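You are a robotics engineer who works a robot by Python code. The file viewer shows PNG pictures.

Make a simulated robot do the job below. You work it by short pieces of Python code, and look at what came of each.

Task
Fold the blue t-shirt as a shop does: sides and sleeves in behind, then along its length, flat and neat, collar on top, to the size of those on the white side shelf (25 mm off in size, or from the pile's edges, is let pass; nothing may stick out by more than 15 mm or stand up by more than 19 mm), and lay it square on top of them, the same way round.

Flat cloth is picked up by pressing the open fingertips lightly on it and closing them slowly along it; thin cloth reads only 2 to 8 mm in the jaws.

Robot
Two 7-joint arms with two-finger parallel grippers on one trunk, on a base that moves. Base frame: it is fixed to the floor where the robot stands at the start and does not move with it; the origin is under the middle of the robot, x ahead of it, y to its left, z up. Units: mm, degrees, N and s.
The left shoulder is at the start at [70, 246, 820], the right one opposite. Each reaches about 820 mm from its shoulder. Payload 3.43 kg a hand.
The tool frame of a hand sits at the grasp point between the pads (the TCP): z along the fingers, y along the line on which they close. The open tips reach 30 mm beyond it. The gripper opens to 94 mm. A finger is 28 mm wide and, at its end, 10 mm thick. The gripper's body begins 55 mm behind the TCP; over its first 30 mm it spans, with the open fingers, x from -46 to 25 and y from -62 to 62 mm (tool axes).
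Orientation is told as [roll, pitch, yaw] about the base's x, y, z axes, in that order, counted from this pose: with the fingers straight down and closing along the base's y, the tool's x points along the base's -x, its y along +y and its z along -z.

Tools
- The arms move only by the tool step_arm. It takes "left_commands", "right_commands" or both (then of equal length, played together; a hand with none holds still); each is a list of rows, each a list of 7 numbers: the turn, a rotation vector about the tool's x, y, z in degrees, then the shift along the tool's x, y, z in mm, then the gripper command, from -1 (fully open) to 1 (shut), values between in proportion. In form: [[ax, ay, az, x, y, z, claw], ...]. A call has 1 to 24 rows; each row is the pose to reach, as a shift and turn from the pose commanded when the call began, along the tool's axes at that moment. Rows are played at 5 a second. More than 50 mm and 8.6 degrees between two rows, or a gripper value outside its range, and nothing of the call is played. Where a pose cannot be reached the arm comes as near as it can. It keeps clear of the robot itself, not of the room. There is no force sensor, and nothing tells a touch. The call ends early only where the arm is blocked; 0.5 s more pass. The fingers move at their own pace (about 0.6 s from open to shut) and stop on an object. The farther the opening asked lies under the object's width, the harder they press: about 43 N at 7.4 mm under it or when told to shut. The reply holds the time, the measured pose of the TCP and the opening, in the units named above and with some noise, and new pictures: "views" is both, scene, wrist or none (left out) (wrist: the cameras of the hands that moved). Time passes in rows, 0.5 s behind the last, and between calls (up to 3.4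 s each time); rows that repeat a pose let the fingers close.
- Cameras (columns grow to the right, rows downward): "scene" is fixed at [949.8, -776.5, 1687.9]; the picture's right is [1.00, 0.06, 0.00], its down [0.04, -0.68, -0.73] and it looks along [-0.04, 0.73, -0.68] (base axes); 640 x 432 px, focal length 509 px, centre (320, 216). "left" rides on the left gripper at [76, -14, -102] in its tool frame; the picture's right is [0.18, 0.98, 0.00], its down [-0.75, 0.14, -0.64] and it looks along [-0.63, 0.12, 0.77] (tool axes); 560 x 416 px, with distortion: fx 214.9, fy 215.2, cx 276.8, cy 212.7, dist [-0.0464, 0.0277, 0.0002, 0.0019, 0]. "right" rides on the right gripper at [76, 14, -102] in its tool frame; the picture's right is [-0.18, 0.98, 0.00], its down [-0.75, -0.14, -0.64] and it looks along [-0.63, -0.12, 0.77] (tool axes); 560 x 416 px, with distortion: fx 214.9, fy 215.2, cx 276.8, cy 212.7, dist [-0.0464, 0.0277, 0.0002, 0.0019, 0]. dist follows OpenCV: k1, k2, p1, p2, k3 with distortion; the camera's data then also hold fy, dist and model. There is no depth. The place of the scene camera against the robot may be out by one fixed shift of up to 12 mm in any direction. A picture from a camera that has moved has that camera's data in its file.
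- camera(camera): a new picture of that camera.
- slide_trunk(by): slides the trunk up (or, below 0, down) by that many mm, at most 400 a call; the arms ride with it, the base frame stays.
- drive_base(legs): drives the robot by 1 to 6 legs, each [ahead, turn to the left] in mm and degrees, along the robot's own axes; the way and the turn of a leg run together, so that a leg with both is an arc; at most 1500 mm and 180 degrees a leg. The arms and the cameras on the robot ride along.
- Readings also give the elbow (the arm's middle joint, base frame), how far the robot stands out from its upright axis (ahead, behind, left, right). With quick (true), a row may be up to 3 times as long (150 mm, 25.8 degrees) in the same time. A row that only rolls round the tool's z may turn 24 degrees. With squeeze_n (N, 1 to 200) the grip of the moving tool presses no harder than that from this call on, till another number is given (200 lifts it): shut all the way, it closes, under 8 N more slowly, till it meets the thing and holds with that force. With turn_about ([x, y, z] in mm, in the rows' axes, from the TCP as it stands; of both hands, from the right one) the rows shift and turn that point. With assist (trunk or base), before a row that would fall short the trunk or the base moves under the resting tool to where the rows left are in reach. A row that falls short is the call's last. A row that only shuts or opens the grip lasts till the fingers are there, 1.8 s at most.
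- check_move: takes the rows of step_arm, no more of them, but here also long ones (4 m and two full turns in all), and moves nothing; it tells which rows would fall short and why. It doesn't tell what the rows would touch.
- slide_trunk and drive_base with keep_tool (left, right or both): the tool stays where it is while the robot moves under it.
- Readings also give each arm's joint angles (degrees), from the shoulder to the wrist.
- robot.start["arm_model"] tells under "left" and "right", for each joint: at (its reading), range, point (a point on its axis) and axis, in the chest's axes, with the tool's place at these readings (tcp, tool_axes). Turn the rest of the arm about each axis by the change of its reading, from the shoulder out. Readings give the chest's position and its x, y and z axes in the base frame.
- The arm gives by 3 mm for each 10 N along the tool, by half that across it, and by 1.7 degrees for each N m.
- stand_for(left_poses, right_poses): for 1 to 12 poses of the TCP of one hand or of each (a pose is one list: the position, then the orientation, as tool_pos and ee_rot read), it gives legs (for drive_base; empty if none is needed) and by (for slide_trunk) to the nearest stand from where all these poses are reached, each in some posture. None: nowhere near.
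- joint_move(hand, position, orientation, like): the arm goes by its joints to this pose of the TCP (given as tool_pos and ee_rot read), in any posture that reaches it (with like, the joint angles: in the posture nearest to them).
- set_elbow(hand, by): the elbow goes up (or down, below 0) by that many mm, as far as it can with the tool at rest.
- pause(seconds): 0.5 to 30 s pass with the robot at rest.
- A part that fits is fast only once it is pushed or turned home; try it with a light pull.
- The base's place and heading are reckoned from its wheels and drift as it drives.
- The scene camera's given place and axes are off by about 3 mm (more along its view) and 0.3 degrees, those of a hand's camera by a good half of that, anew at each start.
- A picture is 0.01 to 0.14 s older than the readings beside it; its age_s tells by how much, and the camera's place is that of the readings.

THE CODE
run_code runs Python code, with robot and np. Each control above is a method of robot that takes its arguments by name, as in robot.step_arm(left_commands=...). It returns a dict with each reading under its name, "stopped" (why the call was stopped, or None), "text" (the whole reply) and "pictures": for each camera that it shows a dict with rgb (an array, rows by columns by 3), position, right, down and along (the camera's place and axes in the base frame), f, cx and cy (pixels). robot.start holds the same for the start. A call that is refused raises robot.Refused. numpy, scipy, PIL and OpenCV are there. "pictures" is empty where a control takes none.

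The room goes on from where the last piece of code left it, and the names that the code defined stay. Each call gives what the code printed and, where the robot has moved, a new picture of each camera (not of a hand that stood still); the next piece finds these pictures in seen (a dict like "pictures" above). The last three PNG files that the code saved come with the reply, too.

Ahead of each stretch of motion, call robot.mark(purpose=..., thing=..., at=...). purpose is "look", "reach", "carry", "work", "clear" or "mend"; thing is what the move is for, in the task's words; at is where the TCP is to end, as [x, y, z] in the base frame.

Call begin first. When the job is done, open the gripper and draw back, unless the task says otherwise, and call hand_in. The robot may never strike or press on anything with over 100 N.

Request:
begin()

```text
The code runs in /workdir/runs/start0.
t: 0.0
left_tool_pos: [549.2, 212.6, 1002.9]
left_ee_rot: [0.0, 0.0, -0.1]
left_gripper_width: 93.8
left_joint angles: [148.2, 0.7, 10.8, 38.5, 49.1, -142.3, 62.2]
left_elbow: [246.6, 245.2, 1051.4]
right_tool_pos: [506.1, -298.6, 1031.5]
right_ee_rot: [-0.1, 0.0, -0.1]
right_gripper_width: 93.9
right_joint angles: [158.2, 5.5, 0.2, 47.4, 51.1, -143.5, 52.8]
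right_elbow: [205.8, -276.0, 1079.7]
trunk travel left (down, up): [-400.0, 440.0]
robot x, y, heading: [-4.1, -0.1, 0.3]
stands out: [609.0, 272.0, 309.0, 359.0]
chest position: [0.7, 0.6, 820.2]
chest axes: [[1.0, 0.0, -0.0001], [0.0, 1.0, 0.0], [0.0001, 0.0, 1.0]]
at 0 s; pictures: scene, right, left
```

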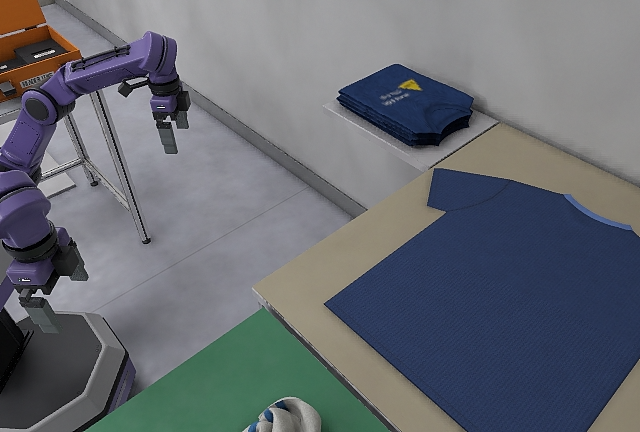

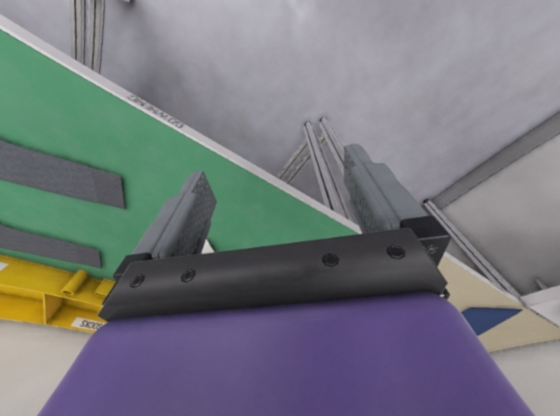

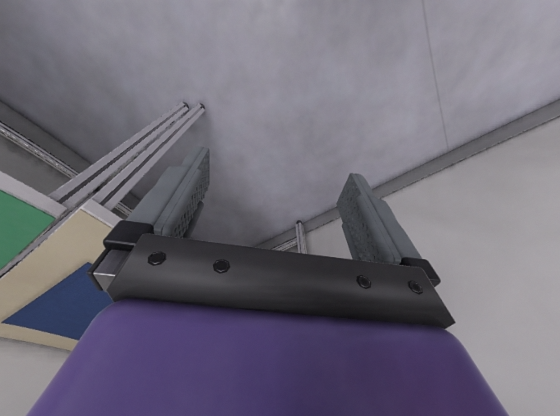

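```python
import json
from PIL import Image
s=robot.start
for k,v in s.items():
    if k!='pictures': print(k, v)
for k,p in s['pictures'].items():
    print(k,{a:(b if a!='rgb' else b.shape) for a,b in p.items()})
im=Image.fromarray(s['pictures']['scene']['rgb']); im.resize((1920,1296),Image.LANCZOS).save('scene0.png')
import os; print(os.getcwd())
```

```text
stopped None
text t: 0.0
left_tool_pos: [549.2, 212.6, 1002.9]
left_ee_rot: [0.0, 0.0, -0.1]
left_gripper_width: 93.8
left_joint angles: [148.2, 0.7, 10.8, 38.5, 49.1, -142.3, 62.2]
left_elbow: [246.6, 245.2, 1051.4]
right_tool_pos: [506.1, -298.6, 1031.5]
right_ee_rot: [-0.1, 0.0, -0.1]
right_gripper_width: 93.9
right_joint angles: [158.2, 5.5, 0.2, 47.4, 51.1, -143.5, 52.8]
right_elbow: [205.8, -276.0, 1079.7]
trunk travel left (down, up): [-400.0, 440.0]
robot x, y, heading: [-4.1, -0.1, 0.3]
stands out: [609.0, 272.0, 309.0, 359.0]
chest position: [0.7, 0.6, 820.2]
chest axes: [[1.0, 0.0, -0.0001], [0.0, 1.0, 0.0], [0.0001, 0.0, 1.0]]
t 0.0
left_tool_pos [549.2, 212.6, 1002.9]
left_ee_rot [0.0, 0.0, -0.1]
left_gripper_width 93.8
left_joint angles [148.2, 0.7, 10.8, 38.5, 49.1, -142.3, 62.2]
left_elbow [246.6, 245.2, 1051.4]
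right_tool_pos [506.1, -298.6, 1031.5]
right_ee_rot [-0.1, 0.0, -0.1]
right_gripper_width 93.9
right_joint angles [158.2, 5.5, 0.2, 47.4, 51.1, -143.5, 52.8]
right_elbow [205.8, -276.0, 1079.7]
trunk travel left (down, up) [-400.0, 440.0]
robot x, y, heading [-4.1, -0.1, 0.3]
stands out [609.0, 272.0, 309.0, 359.0]
chest position [0.7, 0.6, 820.2]
chest axes [[1.0, 0.0, -0.0001], [0.0, 1.0, 0.0], [0.0001, 0.0, 1.0]]
arm_model {'left': {'at': [148.19, 0.71, 10.77, 38.49, 49.05, -142.35, 62.21], 'range': [[-66.0, 170.0], [-23.0, 147.0], [-147.0, 147.0], [2.0, 144.0], [-164.0, 164.0], [-164.0, 164.0], [-172.0, 172.0]], 'point': [[69.9, 177.1, 0.1], [69.9, 246.3, 0.1], [115.7, 247.4, 73.9], [247.3, 244.4, 230.8], [337.4, 237.6, 295.3], [549.6, 213.3, 373.6], [549.6, 213.3, 318.6]], 'axis': [[0.0, -1.0, 0.0], [-0.8498, 0.0, 0.527], [-0.527, -0.0125, -0.8498], [0.1523, 0.9823, -0.1089], [-0.9329, 0.1065, -0.3441], [-0.7665, -0.4035, 0.4997], [-0.0006, -0.0001, 1.0]], 'slides': [False, False, False, False, False, False, False], 'tcp': [549.7, 213.4, 183.6], 'tool_axes': [[-1.0, 0.0004, -0.0006], [0.0004, 1.0, 0.0001], [0.0006, 0.0001, -1.0]]}, 'right': {'at': [158.21, 5.46, 0.16, 47.41, 51.11, -143.47, 52.77], 'range': [[-66.0, 170.0], [-23.0, 147.0], [-147.0, 147.0], [2.0, 144.0], [-164.0, 164.0], [-164.0, 164.0], [-172.0, 172.0]], 'point': [[69.9, -177.0, 0.1], [69.9, -246.3, 0.1], [102.0, -254.5, 80.4], [204.4, -273.7, 256.7], [293.7, -282.5, 322.1], [506.1, -296.7, 402.3], [506.1, -296.7, 347.3]], 'axis': [[0.0, -1.0, 0.0], [0.9286, 0.0, -0.371], [0.3693, -0.0952, 0.9244], [0.0327, 0.9955, 0.0895], [0.9337, -0.0624, 0.3527], [0.6896, -0.5239, -0.5], [0.0003, 0.0001, -1.0]], 'slides': [False, False, False, False, False, False, False], 'tcp': [506.1, -296.7, 212.3], 'tool_axes':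 [[-1.0, 0.0001, -0.0003], [0.0001, 1.0, 0.0001], [0.0003, 0.0001, -1.0]]}}
scene {'position': array([ 949.8, -776.5, 1687.9]), 'right': array([0.9985, 0.0551, 0.    ]), 'down': array([ 0.0376, -0.6824, -0.73  ]), 'along': array([-0.0402,  0.7289, -0.6834]), 'f': 509.0, 'cx': 320.0, 'cy': 216.0, 'age_s': 0.025, 'rgb': (432, 640, 3)}
right {'position': array([ 430.1, -280.3, 1134.4]), 'right': array([1.856e-01, 9.826e-01, 2.000e-04]), 'down': array([ 0.7546, -0.1426,  0.6406]), 'along': array([ 0.6296, -0.1187, -0.7679]), 'f': 214.9, 'cx': 276.8, 'cy': 212.7, 'fy': 215.2, 'dist': array([-0.0464,  0.0277,  0.0002,  0.0019,  0.    ]), 'model': 'radial', 'age_s': 0.04, 'rgb': (416, 560, 3)}
left {'position': array([ 473.3,  197.2, 1106.9]), 'right': array([-0.1835,  0.9831,  0.0015]), 'down': array([0.7528, 0.1395, 0.6433]), 'along': array([ 0.6321,  0.1192, -0.7657]), 'f': 214.9, 'cx': 276.8, 'cy': 212.7, 'fy': 215.2, 'dist': array([-0.0464,  0.0277,  0.0002,  0.0019,  0.    ]), 'model': 'radial', 'age_s': 0.045, 'rgb': (416, 560, 3)}
/workdir/runs/start0
at 0 s; pictures: scene0.png
```

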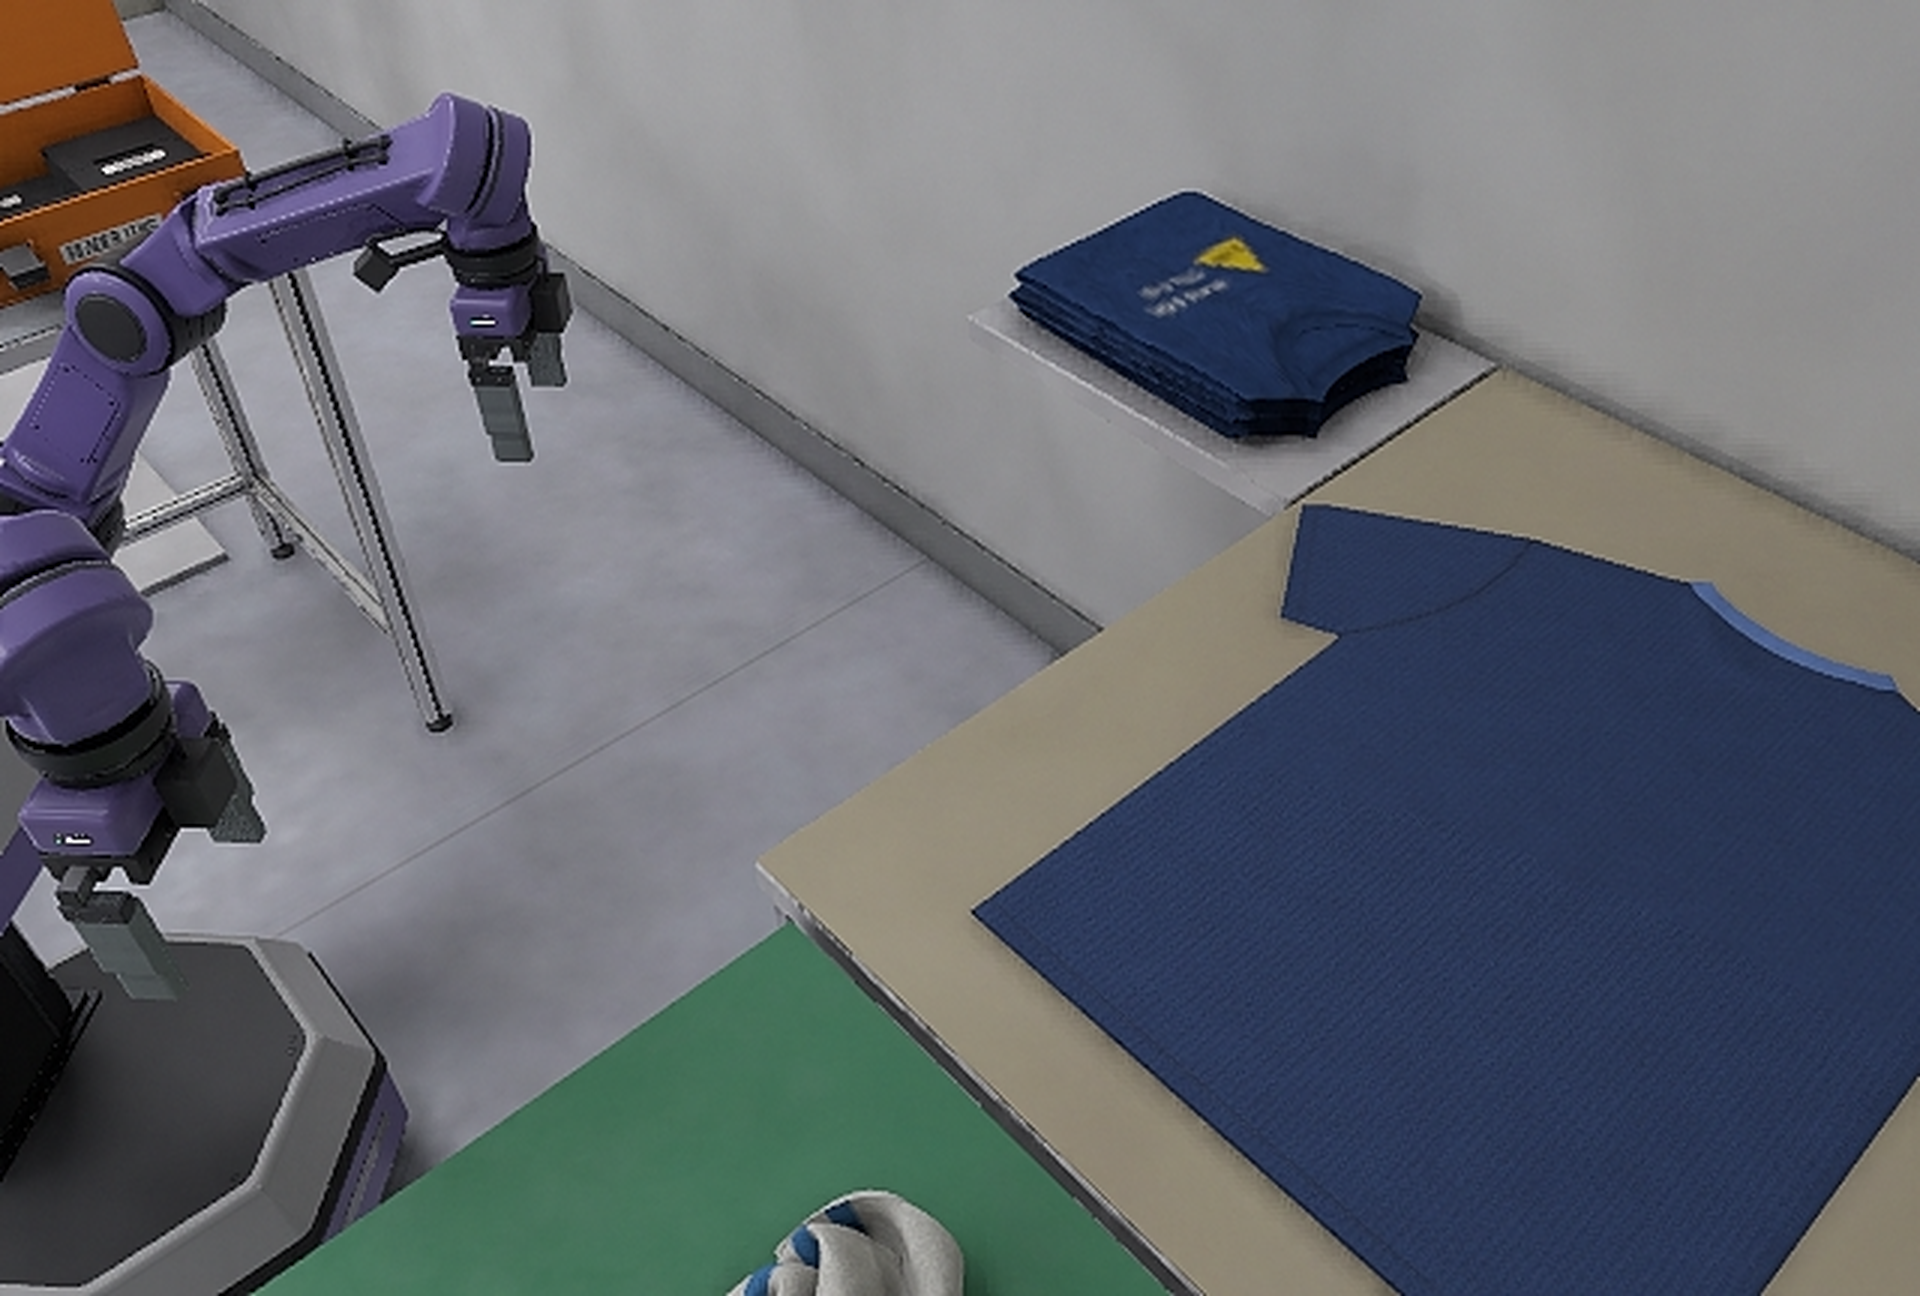

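```python
import cv2
from scipy.spatial.transform import Rotation as Rot
def ray(p,u,v):
    if 'dist' in p:
        K=np.array([[p['f'],0,p['cx']],[0,p.get('fy',p['f']),p['cy']],[0,0,1]])
        x,y=cv2.undistortPointsIter(np.array([[[u,v]]],float),K,np.array(p['dist']),None,None,(3,50,1e-9))[0,0]
    else:
        x=(u-p['cx'])/p['f']; y=(v-p['cy'])/p['f']
    d=x*np.array(p['right'])+y*np.array(p['down'])+np.array(p['along'])
    return np.array(p['position'],float),d/np.linalg.norm(d)
def onz(p,u,v,z):
    o,d=ray(p,u,v); return o+d*(z-o[2])/d[2]
def proj(p,P):
    P=np.atleast_2d(np.array(P,float))-np.array(p['position'])
    z=P@np.array(p['along']); x=P@np.array(p['right'])/z; y=P@np.array(p['down'])/z
    if 'dist' in p:
        k1,k2,p1,p2,k3=p['dist']; r2=x*x+y*y; f=1+k1*r2+k2*r2*r2+k3*r2**3
        x,y=x*f+2*p1*x*y+p2*(r2+2*x*x), y*f+p1*(r2+2*y*y)+2*p2*x*y
    uv=np.stack([p['f']*x+p['cx'],p.get('fy',p['f'])*y+p['cy']],1)
    uv[z<=1]=-1e4
    return uv
def tri(obs):
    A=np.zeros((3,3));b=np.zeros(3);R=[]
    for p,u,v in obs:
        o,d=ray(p,u,v);M=np.eye(3)-np.outer(d,d);A+=M;b+=M@o;R.append((o,M))
    X=np.linalg.solve(A,b)
    return X.round(1),[round(float(np.linalg.norm(M@(X-o))),1) for o,M in R]
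def crop(p,box,sc,name,grid=20,gain=1.0):
    from PIL import ImageDraw
    rgb=p['rgb'] if isinstance(p,dict) else p
    rgb=np.clip(rgb.astype(float)*gain,0,255).astype(np.uint8)
    im=Image.fromarray(rgb).crop(box); im=im.resize((im.width*sc,im.height*sc),Image.BICUBIC)
    d=ImageDraw.Draw(im)
    if grid:
        for x in range((box[0]//grid+1)*grid,box[2],grid):
            X=(x-box[0]+.5)*sc; d.line([(X,0),(X,10)],fill=(255,0,0)); d.text((X+2,10),str(x),fill=(255,255,0))
        for y in range((box[1]//grid+1)*grid,box[3],grid):
            Y=(y-box[1]+.5)*sc; d.line([(0,Y),(10,Y)],fill=(255,0,0)); d.text((12,Y-4),str(y),fill=(255,255,0))
    im.save(name)
P0=s['pictures']
crop(P0['left'],(0,150,200,380),5,'a.png')
crop(P0['right'],(380,170,560,380),5,'b.png')
crop(P0['scene'],(300,40,520,230),6,'c.png',gain=1.5)
```

```text
at 0 s; pictures: a.png, b.png, c.png
```

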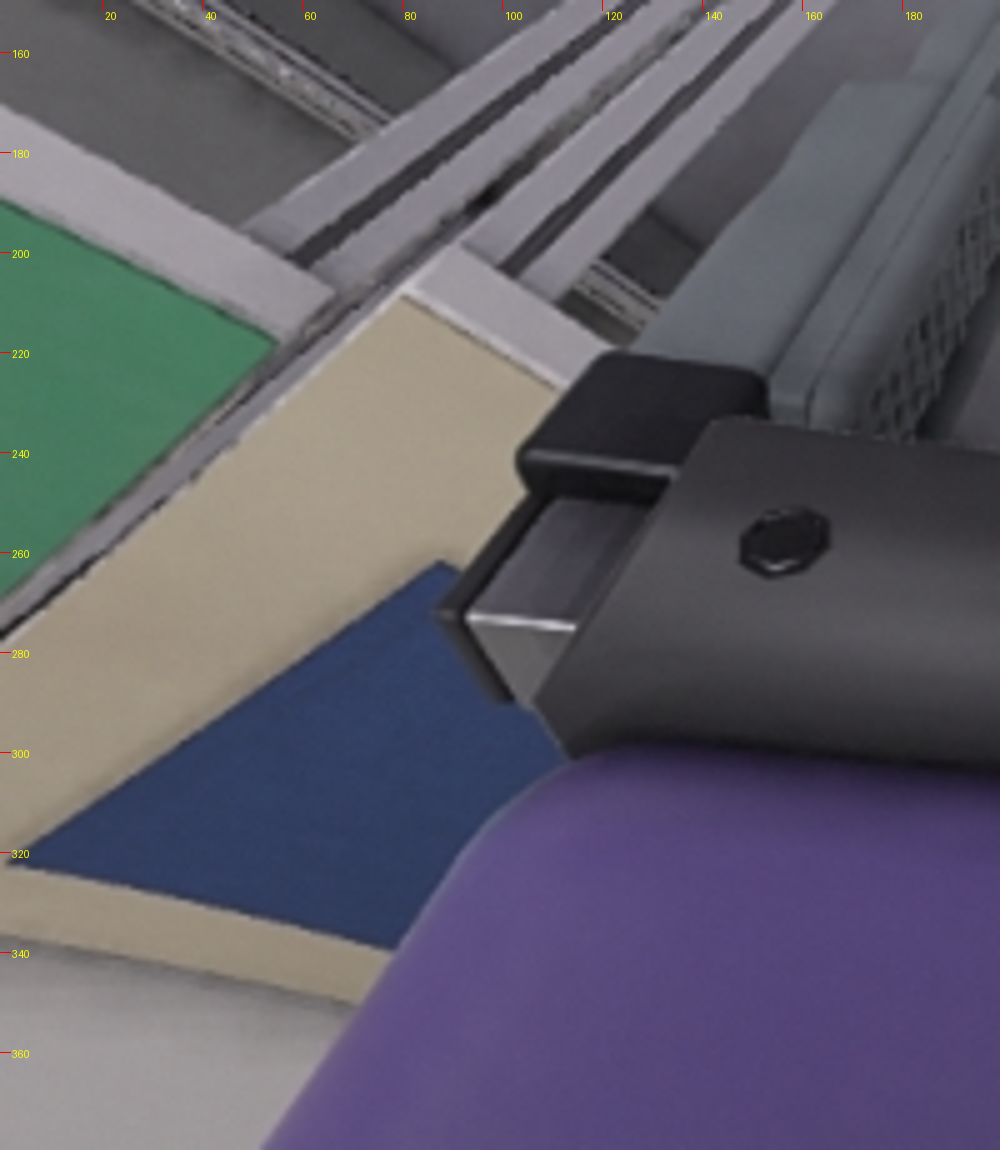

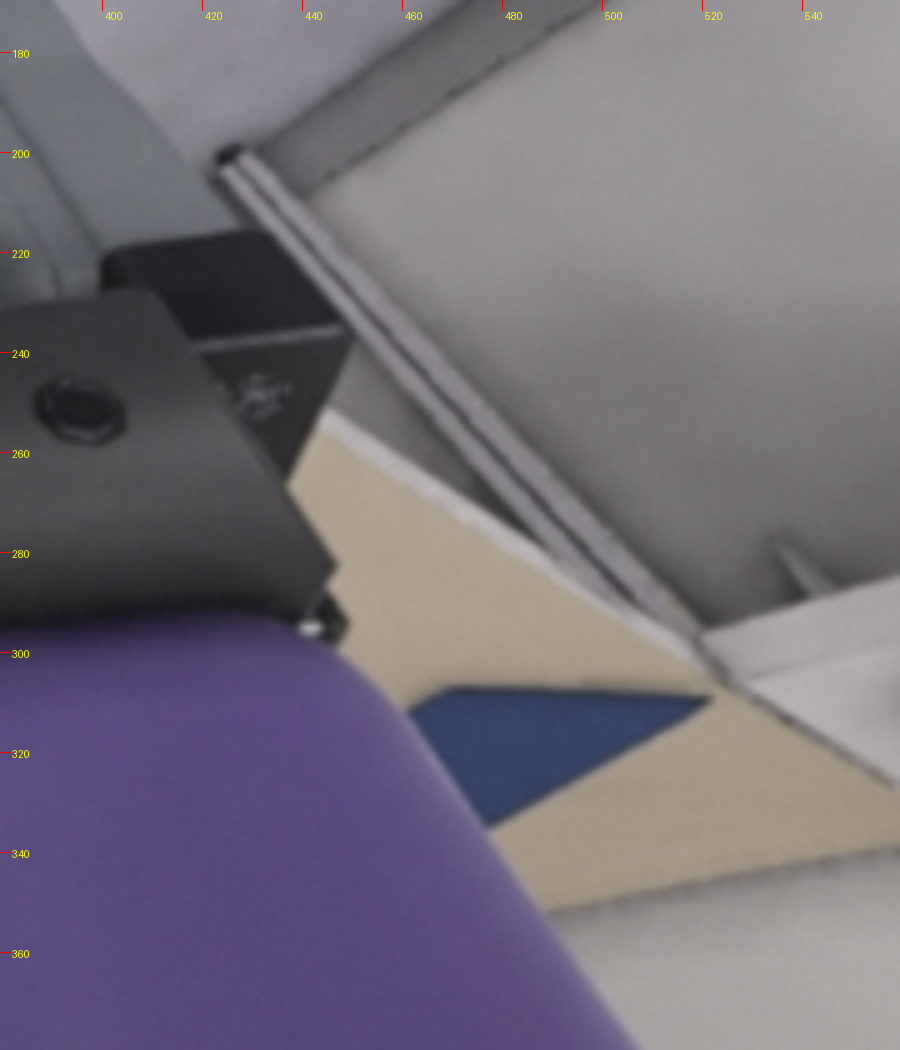

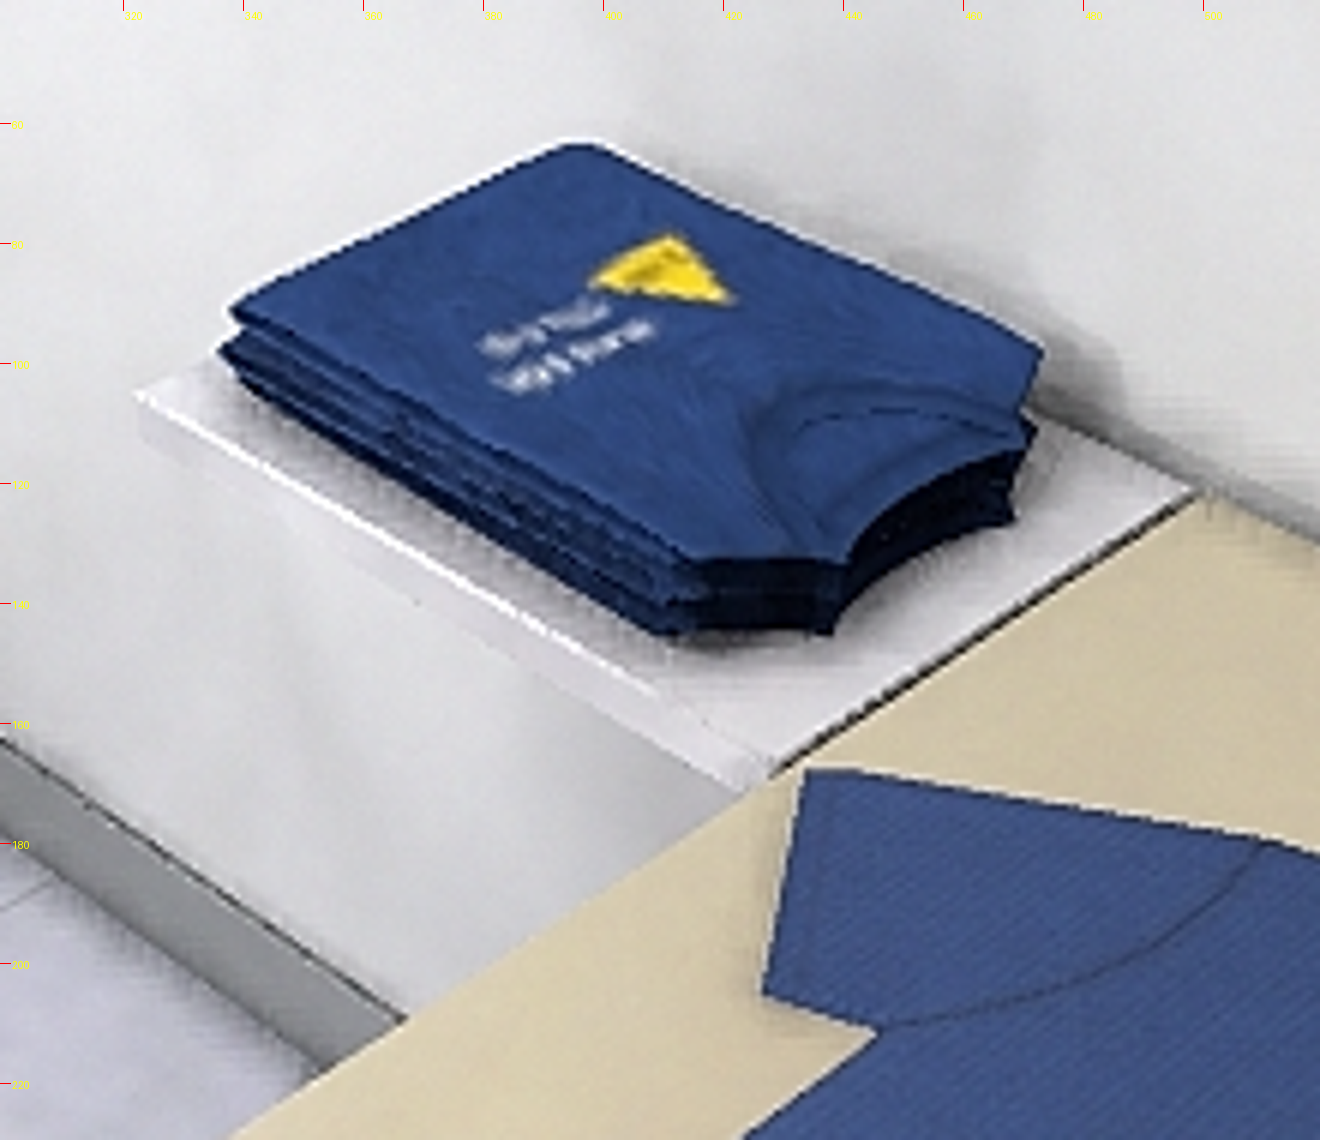

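```python
S,L,R_=P0['scene'],P0['left'],P0['right']
print('table corner',tri([(S,252,287.8),(L,79.5,208)]))
print('hem corner',tri([(S,323.3,303.8),(L,87.5,261.5)]))
print('sleeve top',tri([(S,433.7,167.5),(R_,522,309.3)]))
print('sleeve bot',tri([(S,426.5,205),(R_,470,306.5)]))
print('green corner',tri([(S,263,307),(L,54.5,218)]))
```

```text
table corner (array([761.9, -93.5, 825. ]), [4.3, 4.3])
hem corner (array([ 917.1, -132.8,  829.6]), [5.5, 5.5])
sleeve top (array([1200.7,  339. ,  827.6]), [8.9, 8.9])
sleeve bot (array([1166.4,  188.9,  824.5]), [7.5, 7.5])
green corner (array([ 792.9, -144.1,  826.9]), [4.2, 4.2])
at 0 s; pictures: none, as the robot has not moved
```

```python
zt=826
pts={'tcorner':(252,287.8),'tfar':(500,122.5),'tedge2':(402,431),'wall2':(639,186),'hemN':(323.3,303.8),'hem2':(466,431),'slvT':(433.7,167.5),'slvB':(426.5,205),'pit':(445.5,211.5),'shld':(511,179.7),'colL':(563.5,194),'colR':(631.5,225.5),'sideF1':(639,359),'sideF2':(587,431),'green':(263,307),'green2':(84,431),'shelfA':(322,105),'shelfB':(426,168),'shelfC':(498.5,120.5)}
W={k:onz(S,*v,zt) for k,v in pts.items()}
for k,v in W.items(): print(k,v.round(0))
d=W['tfar']-W['tcorner']; print(np.degrees(np.arctan2(d[1],d[0])),np.linalg.norm(d))
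d=W['tedge2']-W['tcorner']; print(np.degrees(np.arctan2(d[1],d[0])))
d=W['wall2']-W['tfar']; print(np.degrees(np.arctan2(d[1],d[0])))
d=W['hem2']-W['hemN']; print(np.degrees(np.arctan2(d[1],d[0])))
d=W['pit']-W['hemN']; print(np.degrees(np.arctan2(d[1],d[0])))
d=W['sideF1']-W['sideF2']; print(np.degrees(np.arctan2(d[1],d[0])))
d=W['colR']-W['colL']; print(np.degrees(np.arctan2(d[1],d[0])))
```

```text
tcorner [765. -91. 826.]
tfar [1430.  594.  826.]
tedge2 [1068. -386.  826.]
wall2 [1735.  305.  826.]
hemN [ 921. -125.  826.]
hem2 [1178. -380.  826.]
slvT [1202.  356.  826.]
slvB [1167.  198.  826.]
pit [1212.  177.  826.]
shld [1403.  313.  826.]
colL [1526.  261.  826.]
colR [1657.  151.  826.]
sideF1 [1528. -222.  826.]
sideF2 [1384. -368.  826.]
green [ 796. -140.  826.]
green2 [ 526. -416.  826.]
shelfA [877. 667. 826.]
shelfB [1180.  352.  826.]
shelfC [1428.  606.  826.]
45.89283917952477 954.8635452334817
-44.18909932108314
-43.48376766884417
-44.75304550224015
46.05285665870306
45.450235167383106
-40.228718190146836
at 0 s; pictures: none, as the robot has not moved
```

```python
th=np.radians(-44.1); O=np.array([765.,-91,0])
EA=np.array([np.cos(th),np.sin(th),0]); EB=np.array([-np.sin(th),np.cos(th),0]); EZ=np.array([0,0,1.])
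RT=np.stack([EA,EB,EZ],1)
def T(P): return (np.array(P,float)-O)@RT
def B(Q): return np.array(Q,float)@RT.T+O
for k,v in W.items(): print(k,T(v).round(0))
b=onz(S,438.3,145.3,zt); print('bottom',T(b))
for z in range(850,900,10): print(z,proj(S,[b[0],b[1],z]))
for zp in (865,875):
  print(zp)
  for k,v in {'foldN':(337.7,91.2),'foldF':(397,62),'shF':(473.7,97.8),'shN':(415.3,132.8),'colN':(440.8,133.2),'colF':(470.5,113)}.items(): print(k,T(onz(S,*v,zp)).round(0))
for z in (150,200,250):
  print(z,[onz(S,u,v,z).round(0) for u,v in [(87,313),(103,318),(128,354),(103,344),(85,401)]])
print('legs',[T(onz(S,u,v,0)).round(0) for u,v in [(146,241),(94,184),(355,218),(180,88)]])
print('legsL',[T(onz(L,u,v,0)).round(0) for u,v in [(186,104),(202,106),(299,222)]])
print('robot',T([0,0,0]))
def ortho(p,z,ar,br,mm=1.0):
    # picture: up = +a, left = +b
    aa=np.arange(ar[1],ar[0],-mm); bb=np.arange(br[1],br[0],-mm)
    A_,B_=np.meshgrid(aa,bb,indexing='ij')
    Q=np.stack([A_.ravel(),B_.ravel(),np.full(A_.size,z)],1)
    uv=proj(p,B(Q)).astype(np.float32).reshape(len(aa),len(bb),2)
    return cv2.remap(p['rgb'],uv[...,0],uv[...,1],cv2.INTER_CUBIC)
def show_ortho(p,z,ar,br,name,mm=1.0,gain=1.3,grid=50,marks=()):
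    from PIL import ImageDraw
    rgb=ortho(p,z,ar,br,mm) if isinstance(p,dict) else p
    im=Image.fromarray(np.clip(rgb.astype(float)*gain,0,255).astype(np.uint8)); d=ImageDraw.Draw(im,'RGBA')
    for a in range(int(np.ceil(ar[0]/grid))*grid,int(ar[1]),grid):
        y=(ar[1]-a)/mm; d.line([(0,y),(im.width,y)],fill=(255,255,255,50)); d.text((2,y-10),str(a),fill=(255,0,0))
    for b in range(int(np.ceil(br[0]/grid))*grid,int(br[1]),grid):
        x=(br[1]-b)/mm; d.line([(x,0),(x,im.height)],fill=(255,255,255,50)); d.text((x+2,2),str(b),fill=(255,0,0))
    for a,b in marks:
        x=(br[1]-b)/mm;y=(ar[1]-a)/mm; d.ellipse([x-3,y-3,x+3,y+3],outline=(255,0,0))
    im.save(name)
show_ortho(S,zt,(-500,900),(-200,1100),'a.png')
```

```text
tcorner [  0.   0. 826.]
tfar [  0. 955. 826.]
tedge2 [423.  -1. 826.]
wall2 [421. 960. 826.]
hemN [136.  84. 826.]
hem2 [497.  80. 826.]
slvT [  3. 624. 826.]
slvB [ 87. 487. 826.]
pit [135. 503. 826.]
shld [177. 734. 826.]
colL [302. 783. 826.]
colR [472. 794. 826.]
sideF1 [639. 437. 826.]
sideF2 [637. 231. 826.]
green [ 57. -14. 826.]
green2 [  55. -399.  826.]
shelfA [-447.  622.  826.]
shelfB [-10. 607. 826.]
shelfC [ -9. 961. 826.]
bottom [-53.82769357 718.28213437 826.        ]
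850 [[439.65046206 138.39413752]]
860 [[440.21143917 135.48112895]]
870 [[440.77770131 132.54067663]]
880 [[441.34932352 129.5723909 ]]
890 [[441.92638225 126.57587468]]
865
foldN [-427.  672.  865.]
foldF [-432.  965.  865.]
shF [-107.  957.  865.]
shN [-107.  670.  865.]
colN [-56. 722. 865.]
colF [-62. 875. 865.]
875
foldN [-415.  659.  875.]
foldF [-419.  949.  875.]
shF [-98. 941. 875.]
shN [-98. 658. 875.]
colN [-48. 709. 875.]
colF [-53. 860. 875.]
150 [array([ 33., 296., 150.]), array([100., 278., 150.]), array([240., 136., 150.]), array([140., 170., 150.]), array([160., -38., 150.])]
200 [array([ 63., 261., 200.]), array([128., 243., 200.]), array([263., 107., 200.]), array([166., 140., 200.]), array([185., -62., 200.])]
250 [array([ 93., 226., 250.]), array([155., 209., 250.]), array([286.,  77., 250.]), array([193., 109., 250.]), array([211., -86., 250.])]
legs [array([-1135.,   156.,     0.]), array([-1691.,   162.,     0.]), array([-589.,  975.,    0.]), array([-2257.,  1021.,     0.])]
legsL [array([ 89., -41.,   0.]), array([33., 11.,  0.]), array([ 49., 922.,   0.])]
robot [-612.69468228 -467.0237963     0.        ]
at 0 s; pictures: a.png
```

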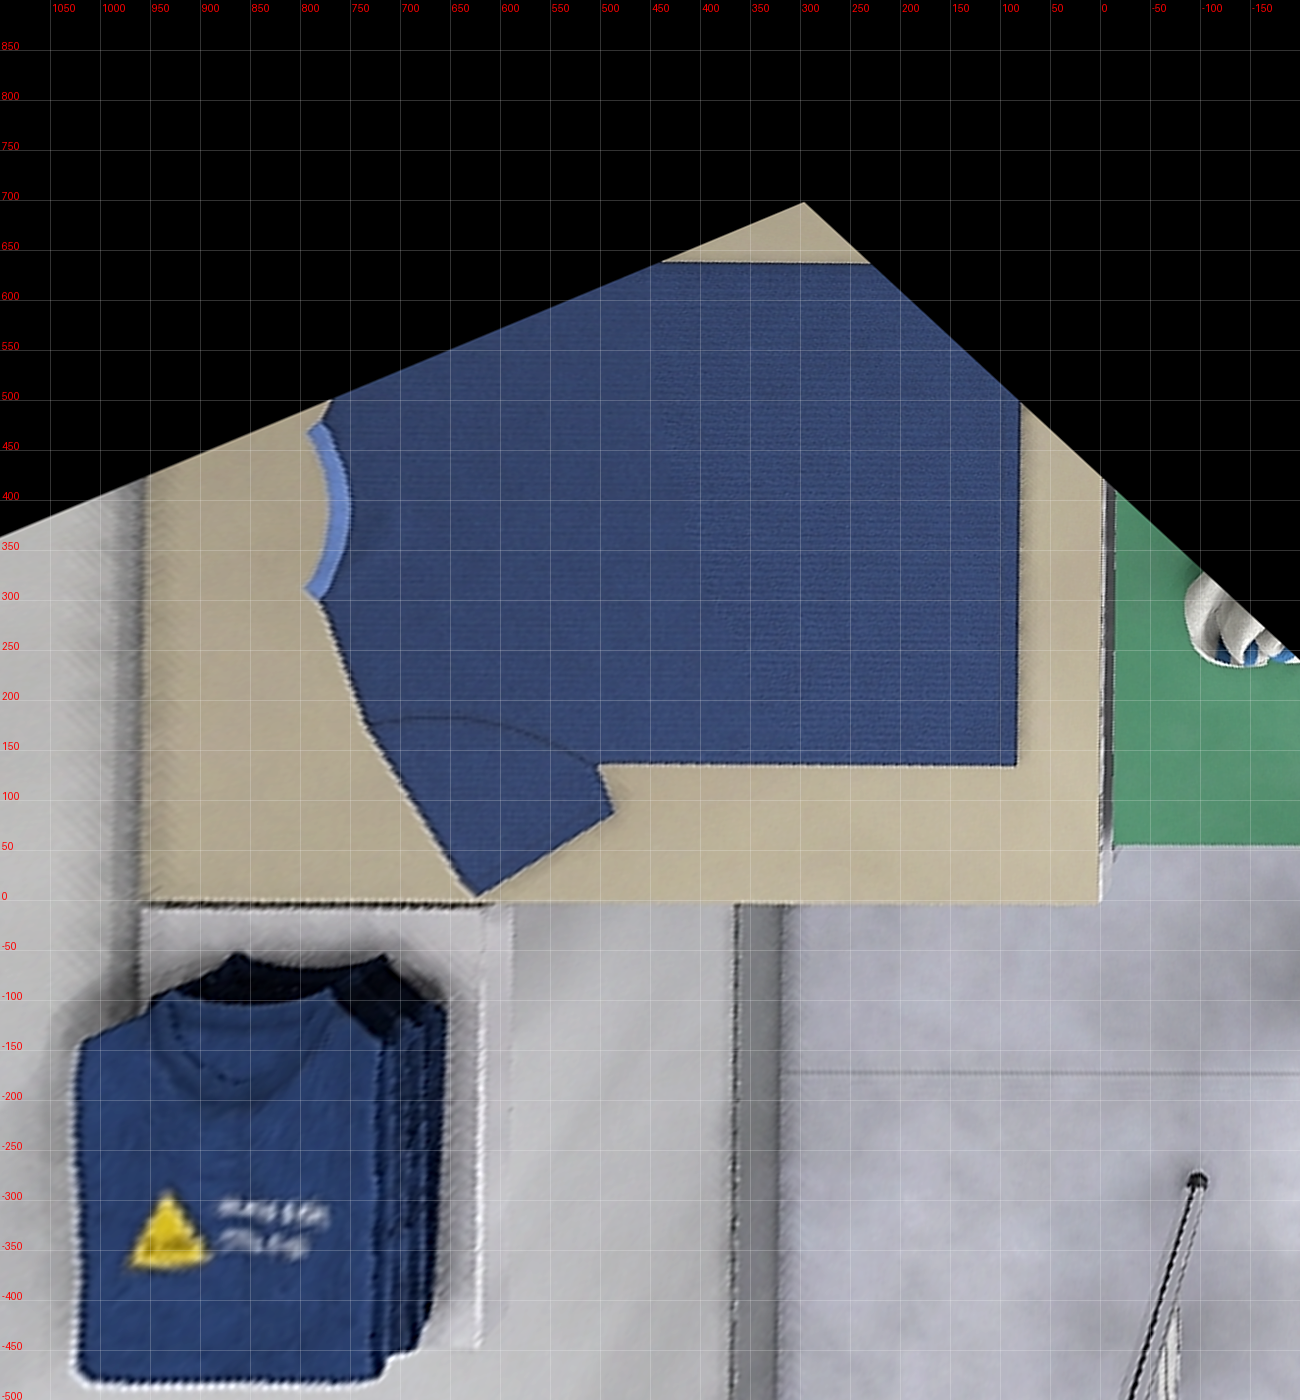

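```python
AM=s['arm_model']
def rodr(ax,a):
    K=np.array([[0,-ax[2],ax[1]],[ax[2],0,-ax[0]],[-ax[1],ax[0],0]]); return np.eye(3)+np.sin(a)*K+(1-np.cos(a))*K@K
def fk(hand,q):
    m=AM[hand]; R=np.eye(3); t=np.zeros(3); pts=[];axs=[]
    for i in range(7):
        ax=np.array(m['axis'][i]);ax=ax/np.linalg.norm(ax);p=np.array(m['point'][i])
        pts.append(R@p+t);axs.append(R@ax)
        Ri=rodr(ax,np.radians(q[i]-m['at'][i])); t=R@(p-Ri@p)+t; R=R@Ri
    return R@np.array(m['tcp'])+t, R@np.array(m['tool_axes']).T, np.array(pts),np.array(axs)
R0=np.diag([-1.,1,-1])
def rpy2R(r): return Rot.from_euler('xyz',r,degrees=True).as_matrix()@R0
def R2rpy(R): return Rot.from_matrix(R@R0.T).as_euler('xyz',degrees=True)
def ik(hand,p,R,q0,it=60,lim=3):
    q=np.array(q0,float); rg=np.array(AM[hand]['range']); lo=rg[:,0]+lim;hi=rg[:,1]-lim
    for _ in range(it):
        P,Rc,pts,axs=fk(hand,q)
        e=np.r_[(p-P),200*Rot.from_matrix(R@Rc.T).as_rotvec()]
        if np.linalg.norm(e)<0.2: break
        J=np.vstack([np.cross(axs,P-pts).T,200*axs.T])
        act=np.ones(7)
        for k in range(3):
            Ja=J*act; dq=Ja.T@np.linalg.solve(Ja@Ja.T+100*np.eye(6),e)
            bad=((q<=lo+1e-6)&(dq<0))|((q>=hi-1e-6)&(dq>0))
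            if not bad.any():break
            act[bad]=0
        dq=np.degrees(dq); dq*=min(1,15/max(1e-9,abs(dq).max())); q=np.clip(q+dq,lo,hi)
    return q,np.linalg.norm(e),pts
for h in('left','right'):
    print(fk(h,AM[h]['at'])[:2])
crop(S,(0,150,200,432),5,'a.png',gain=2.0)
crop(L,(0,0,560,300),3,'b.png',gain=1.5)
crop(R_,(0,0,560,380),3,'c.png',gain=1.3)
```

```text
(array([549.7, 213.4, 183.6]), array([[-1.e+00,  4.e-04,  6.e-04],
       [ 4.e-04,  1.e+00,  1.e-04],
       [-6.e-04,  1.e-04, -1.e+00]]))
(array([ 506.1, -296.7,  212.3]), array([[-1.e+00,  1.e-04,  3.e-04],
       [ 1.e-04,  1.e+00,  1.e-04],
       [-3.e-04,  1.e-04, -1.e+00]]))
at 0 s; pictures: a.png, b.png, c.png
```

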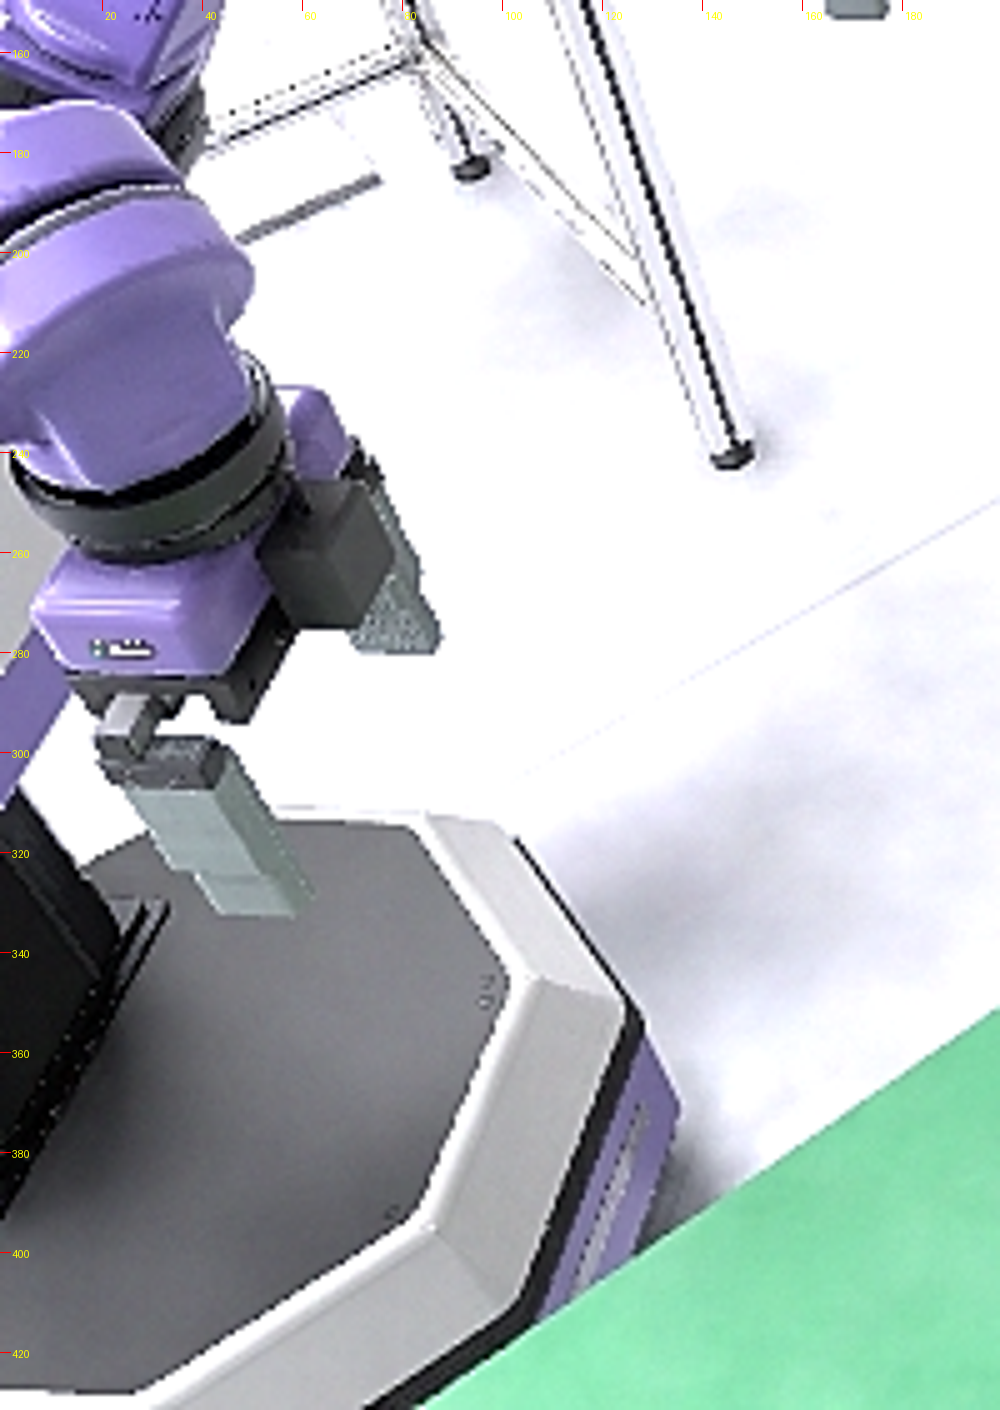

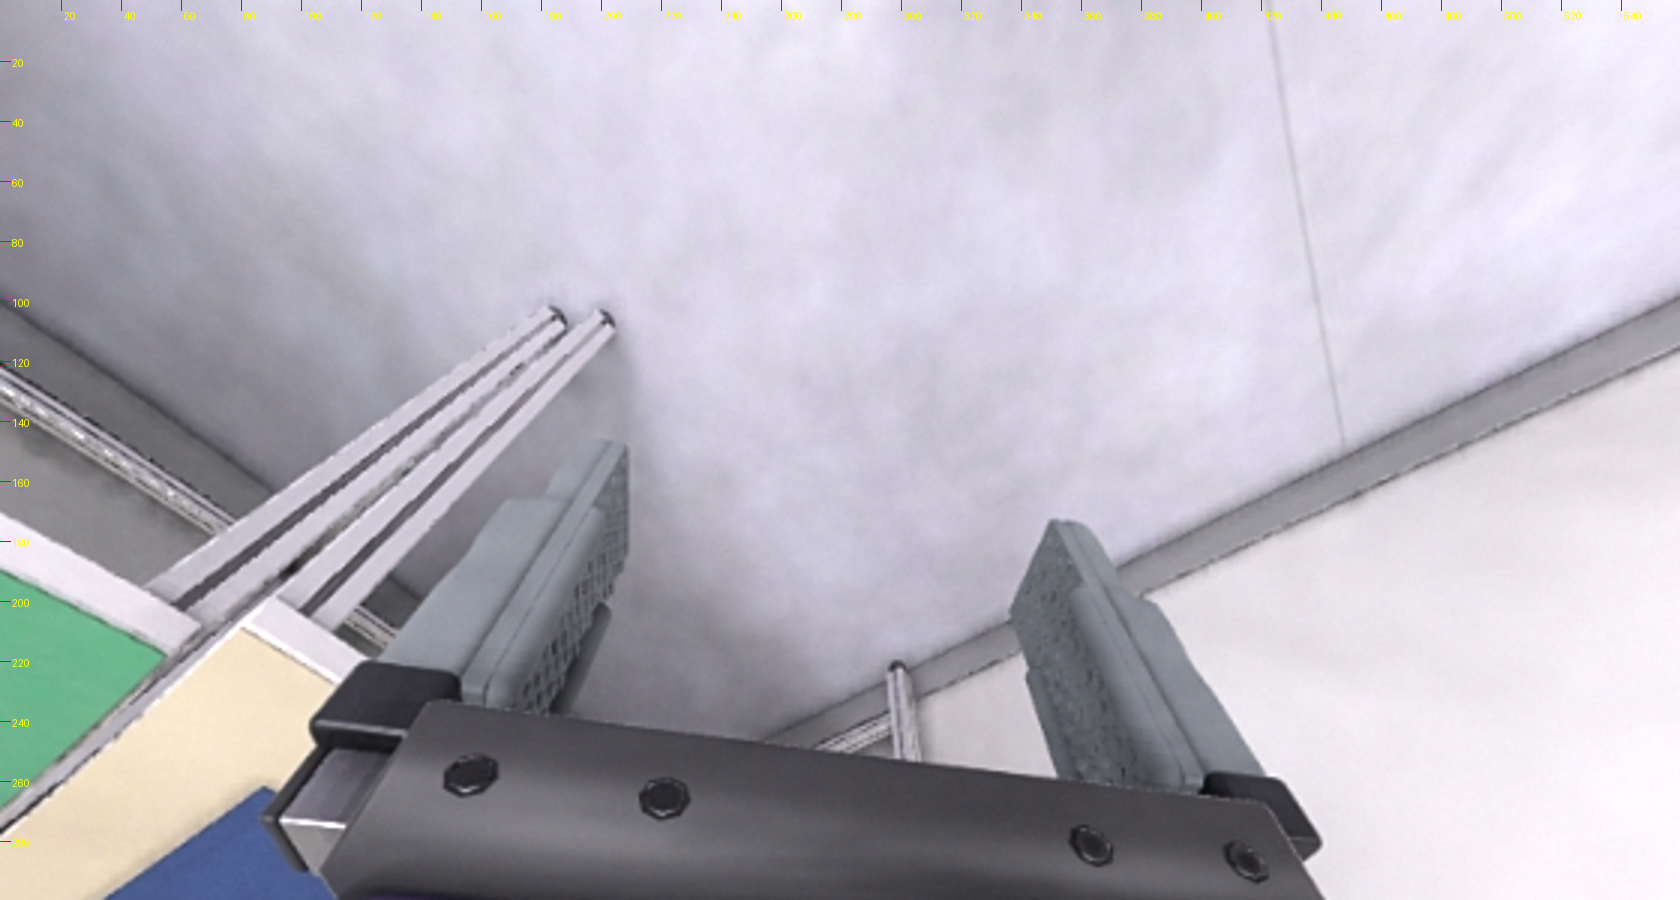

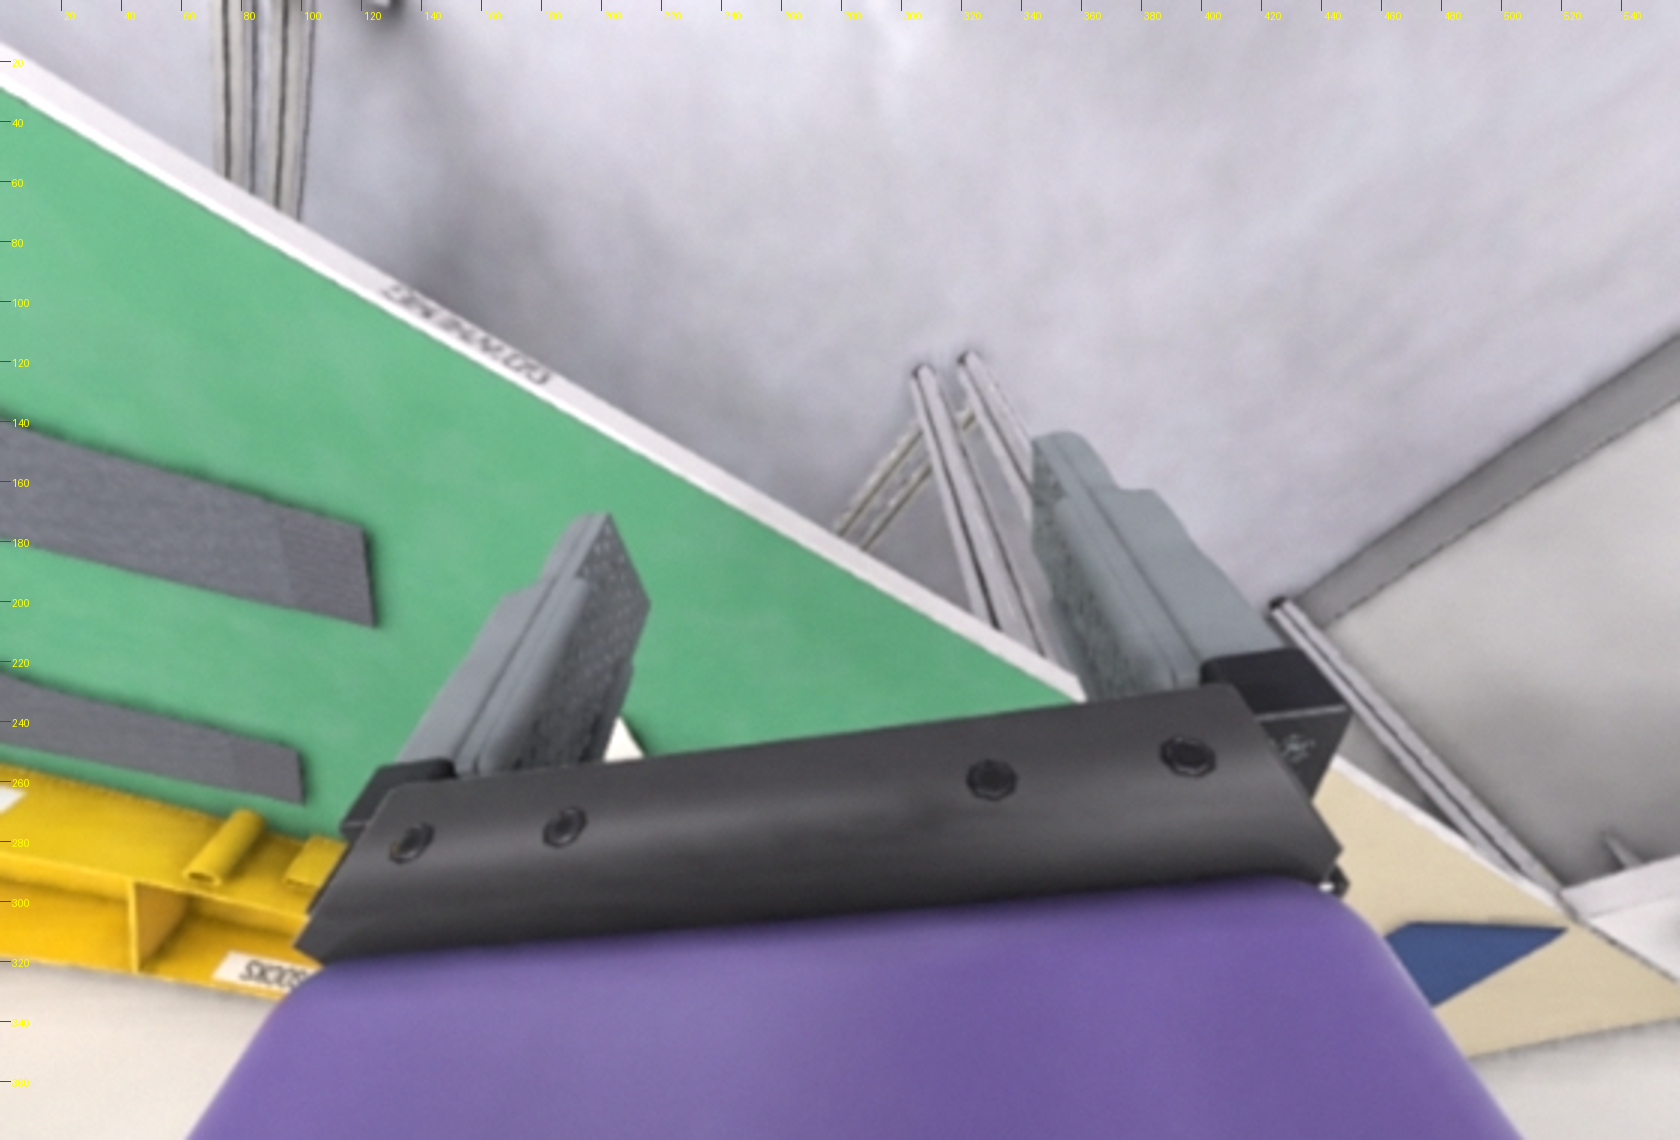

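```python
from scipy.optimize import least_squares
def simlegs(p,legs,n=20):
    a,b,h=p;out=[]
    for Ld,t in legs:
        for i in range(n):
            hh=np.radians(h+t/n/2); a+=Ld/n*np.cos(hh); b+=Ld/n*np.sin(hh); h+=t/n; out.append((a,b,h))
    return np.array(out)
x,y,h=s['robot x, y, heading']; p0=(*T([x,y,0])[:2],h+44.1); print(p0)
def mk(v): return [[120,v[0]],[v[1],0],[380,v[2]]]
r=least_squares(lambda v: simlegs(p0,mk(v))[-1]-[-420,345,0],[50,480,-95]); legs=mk(r.x); print(legs)
path=simlegs(p0,legs)
for name,(fx,fy) in {'L':(553,213),'R':(510,-298),'Lel':(250,245)}.items():
    hh=np.radians(path[:,2]); A_=path[:,0]+fx*np.cos(hh)-fy*np.sin(hh); B_=path[:,1]+fx*np.sin(hh)+fy*np.cos(hh)
    print(name,A_.min(),A_.max(),B_.min(),B_.max())
print(path[::6].round(0))
```

```text
(np.float64(-615.5694088199099), np.float64(-469.9488513924752), 44.4)
[[120, np.float64(53.44709146256863)], [np.float64(456.7710323967268), 0], [380, np.float64(-97.84709146256857)]]
L -927.0042931119399 132.99999999999892 84.33130697281712 825.9172709447188
R -414.9185346049086 95.39818451334605 -295.18284952250406 637.9390228193079
Lel -917.3361074322174 -170.0000000000011 -146.25583173464415 652.5170455883865
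[[-611. -466.   47.]
 [-591. -436.   63.]
 [-579. -402.   79.]
 [-577. -366.   95.]
 [-594. -247.   98.]
 [-612. -112.   98.]
 [-631.   24.   98.]
 [-641.  149.   83.]
 [-600.  254.   54.]
 [-512.  325.   24.]]
at 0 s; pictures: none, as the robot has not moved
```

```python
robot.mark(purpose='reach',thing='blue t-shirt',at=B([130,558,1310]).tolist())
r=robot.slide_trunk(by=310); print(r['text'])
r=robot.drive_base(legs=[[120,53.4],[457,0],[380,-97.8]]); print(r['text'])
last=r
```

```text
t: 4.4
left_tool_pos: [550.0, 213.9, 1312.4]
left_ee_rot: [0.0, 0.0, -0.1]
left_gripper_width: 93.8
left_joint angles: [148.2, 0.8, 11.0, 38.8, 48.5, -142.0, 62.0]
left_elbow: [249.0, 245.7, 1360.2]
right_tool_pos: [508.1, -296.6, 1341.5]
right_ee_rot: [-0.1, 0.0, -0.1]
right_gripper_width: 93.9
right_joint angles: [158.2, 5.6, 0.3, 47.5, 50.9, -143.3, 52.7]
right_elbow: [204.8, -273.9, 1387.1]
trunk travel left (down, up): [-710.0, 130.0]
robot x, y, heading: [-4.1, -0.1, 0.3]
stands out: [609.0, 272.0, 309.0, 359.0]
chest position: [0.1, 0.0, 1129.8]
chest axes: [[1.0, 0.0, -0.0005], [0.0, 1.0, 0.0], [0.0005, 0.0, 1.0]]
t: 13.8
left_tool_pos: [1283.0, 245.9, 1313.3]
left_ee_rot: [0.0, -0.1, -42.9]
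left_gripper_width: 93.8
left_joint angles: [148.4, 0.8, 11.0, 38.9, 48.6, -142.0, 62.1]
left_elbow: [1081.9, 476.4, 1362.6]
right_tool_pos: [902.8, -99.0, 1342.1]
right_ee_rot: [0.0, 0.0, -43.0]
right_gripper_width: 93.9
right_joint angles: [158.3, 5.6, 0.3, 47.6, 50.8, -143.3, 52.7]
right_elbow: [698.1, 123.1, 1386.0]
trunk travel left (down, up): [-710.0, 130.0]
robot x, y, heading: [734.1, 461.2, -43.1]
stands out: [608.0, 272.0, 309.0, 358.0]
chest position: [733.8, 463.3, 1130.9]
chest axes: [[0.7327, -0.6805, 0.0005], [0.6805, 0.7327, -0.0005], [0.0, 0.0007, 1.0]]
cut short: leg 3
at 14 s; pictures: scene, right, left
```

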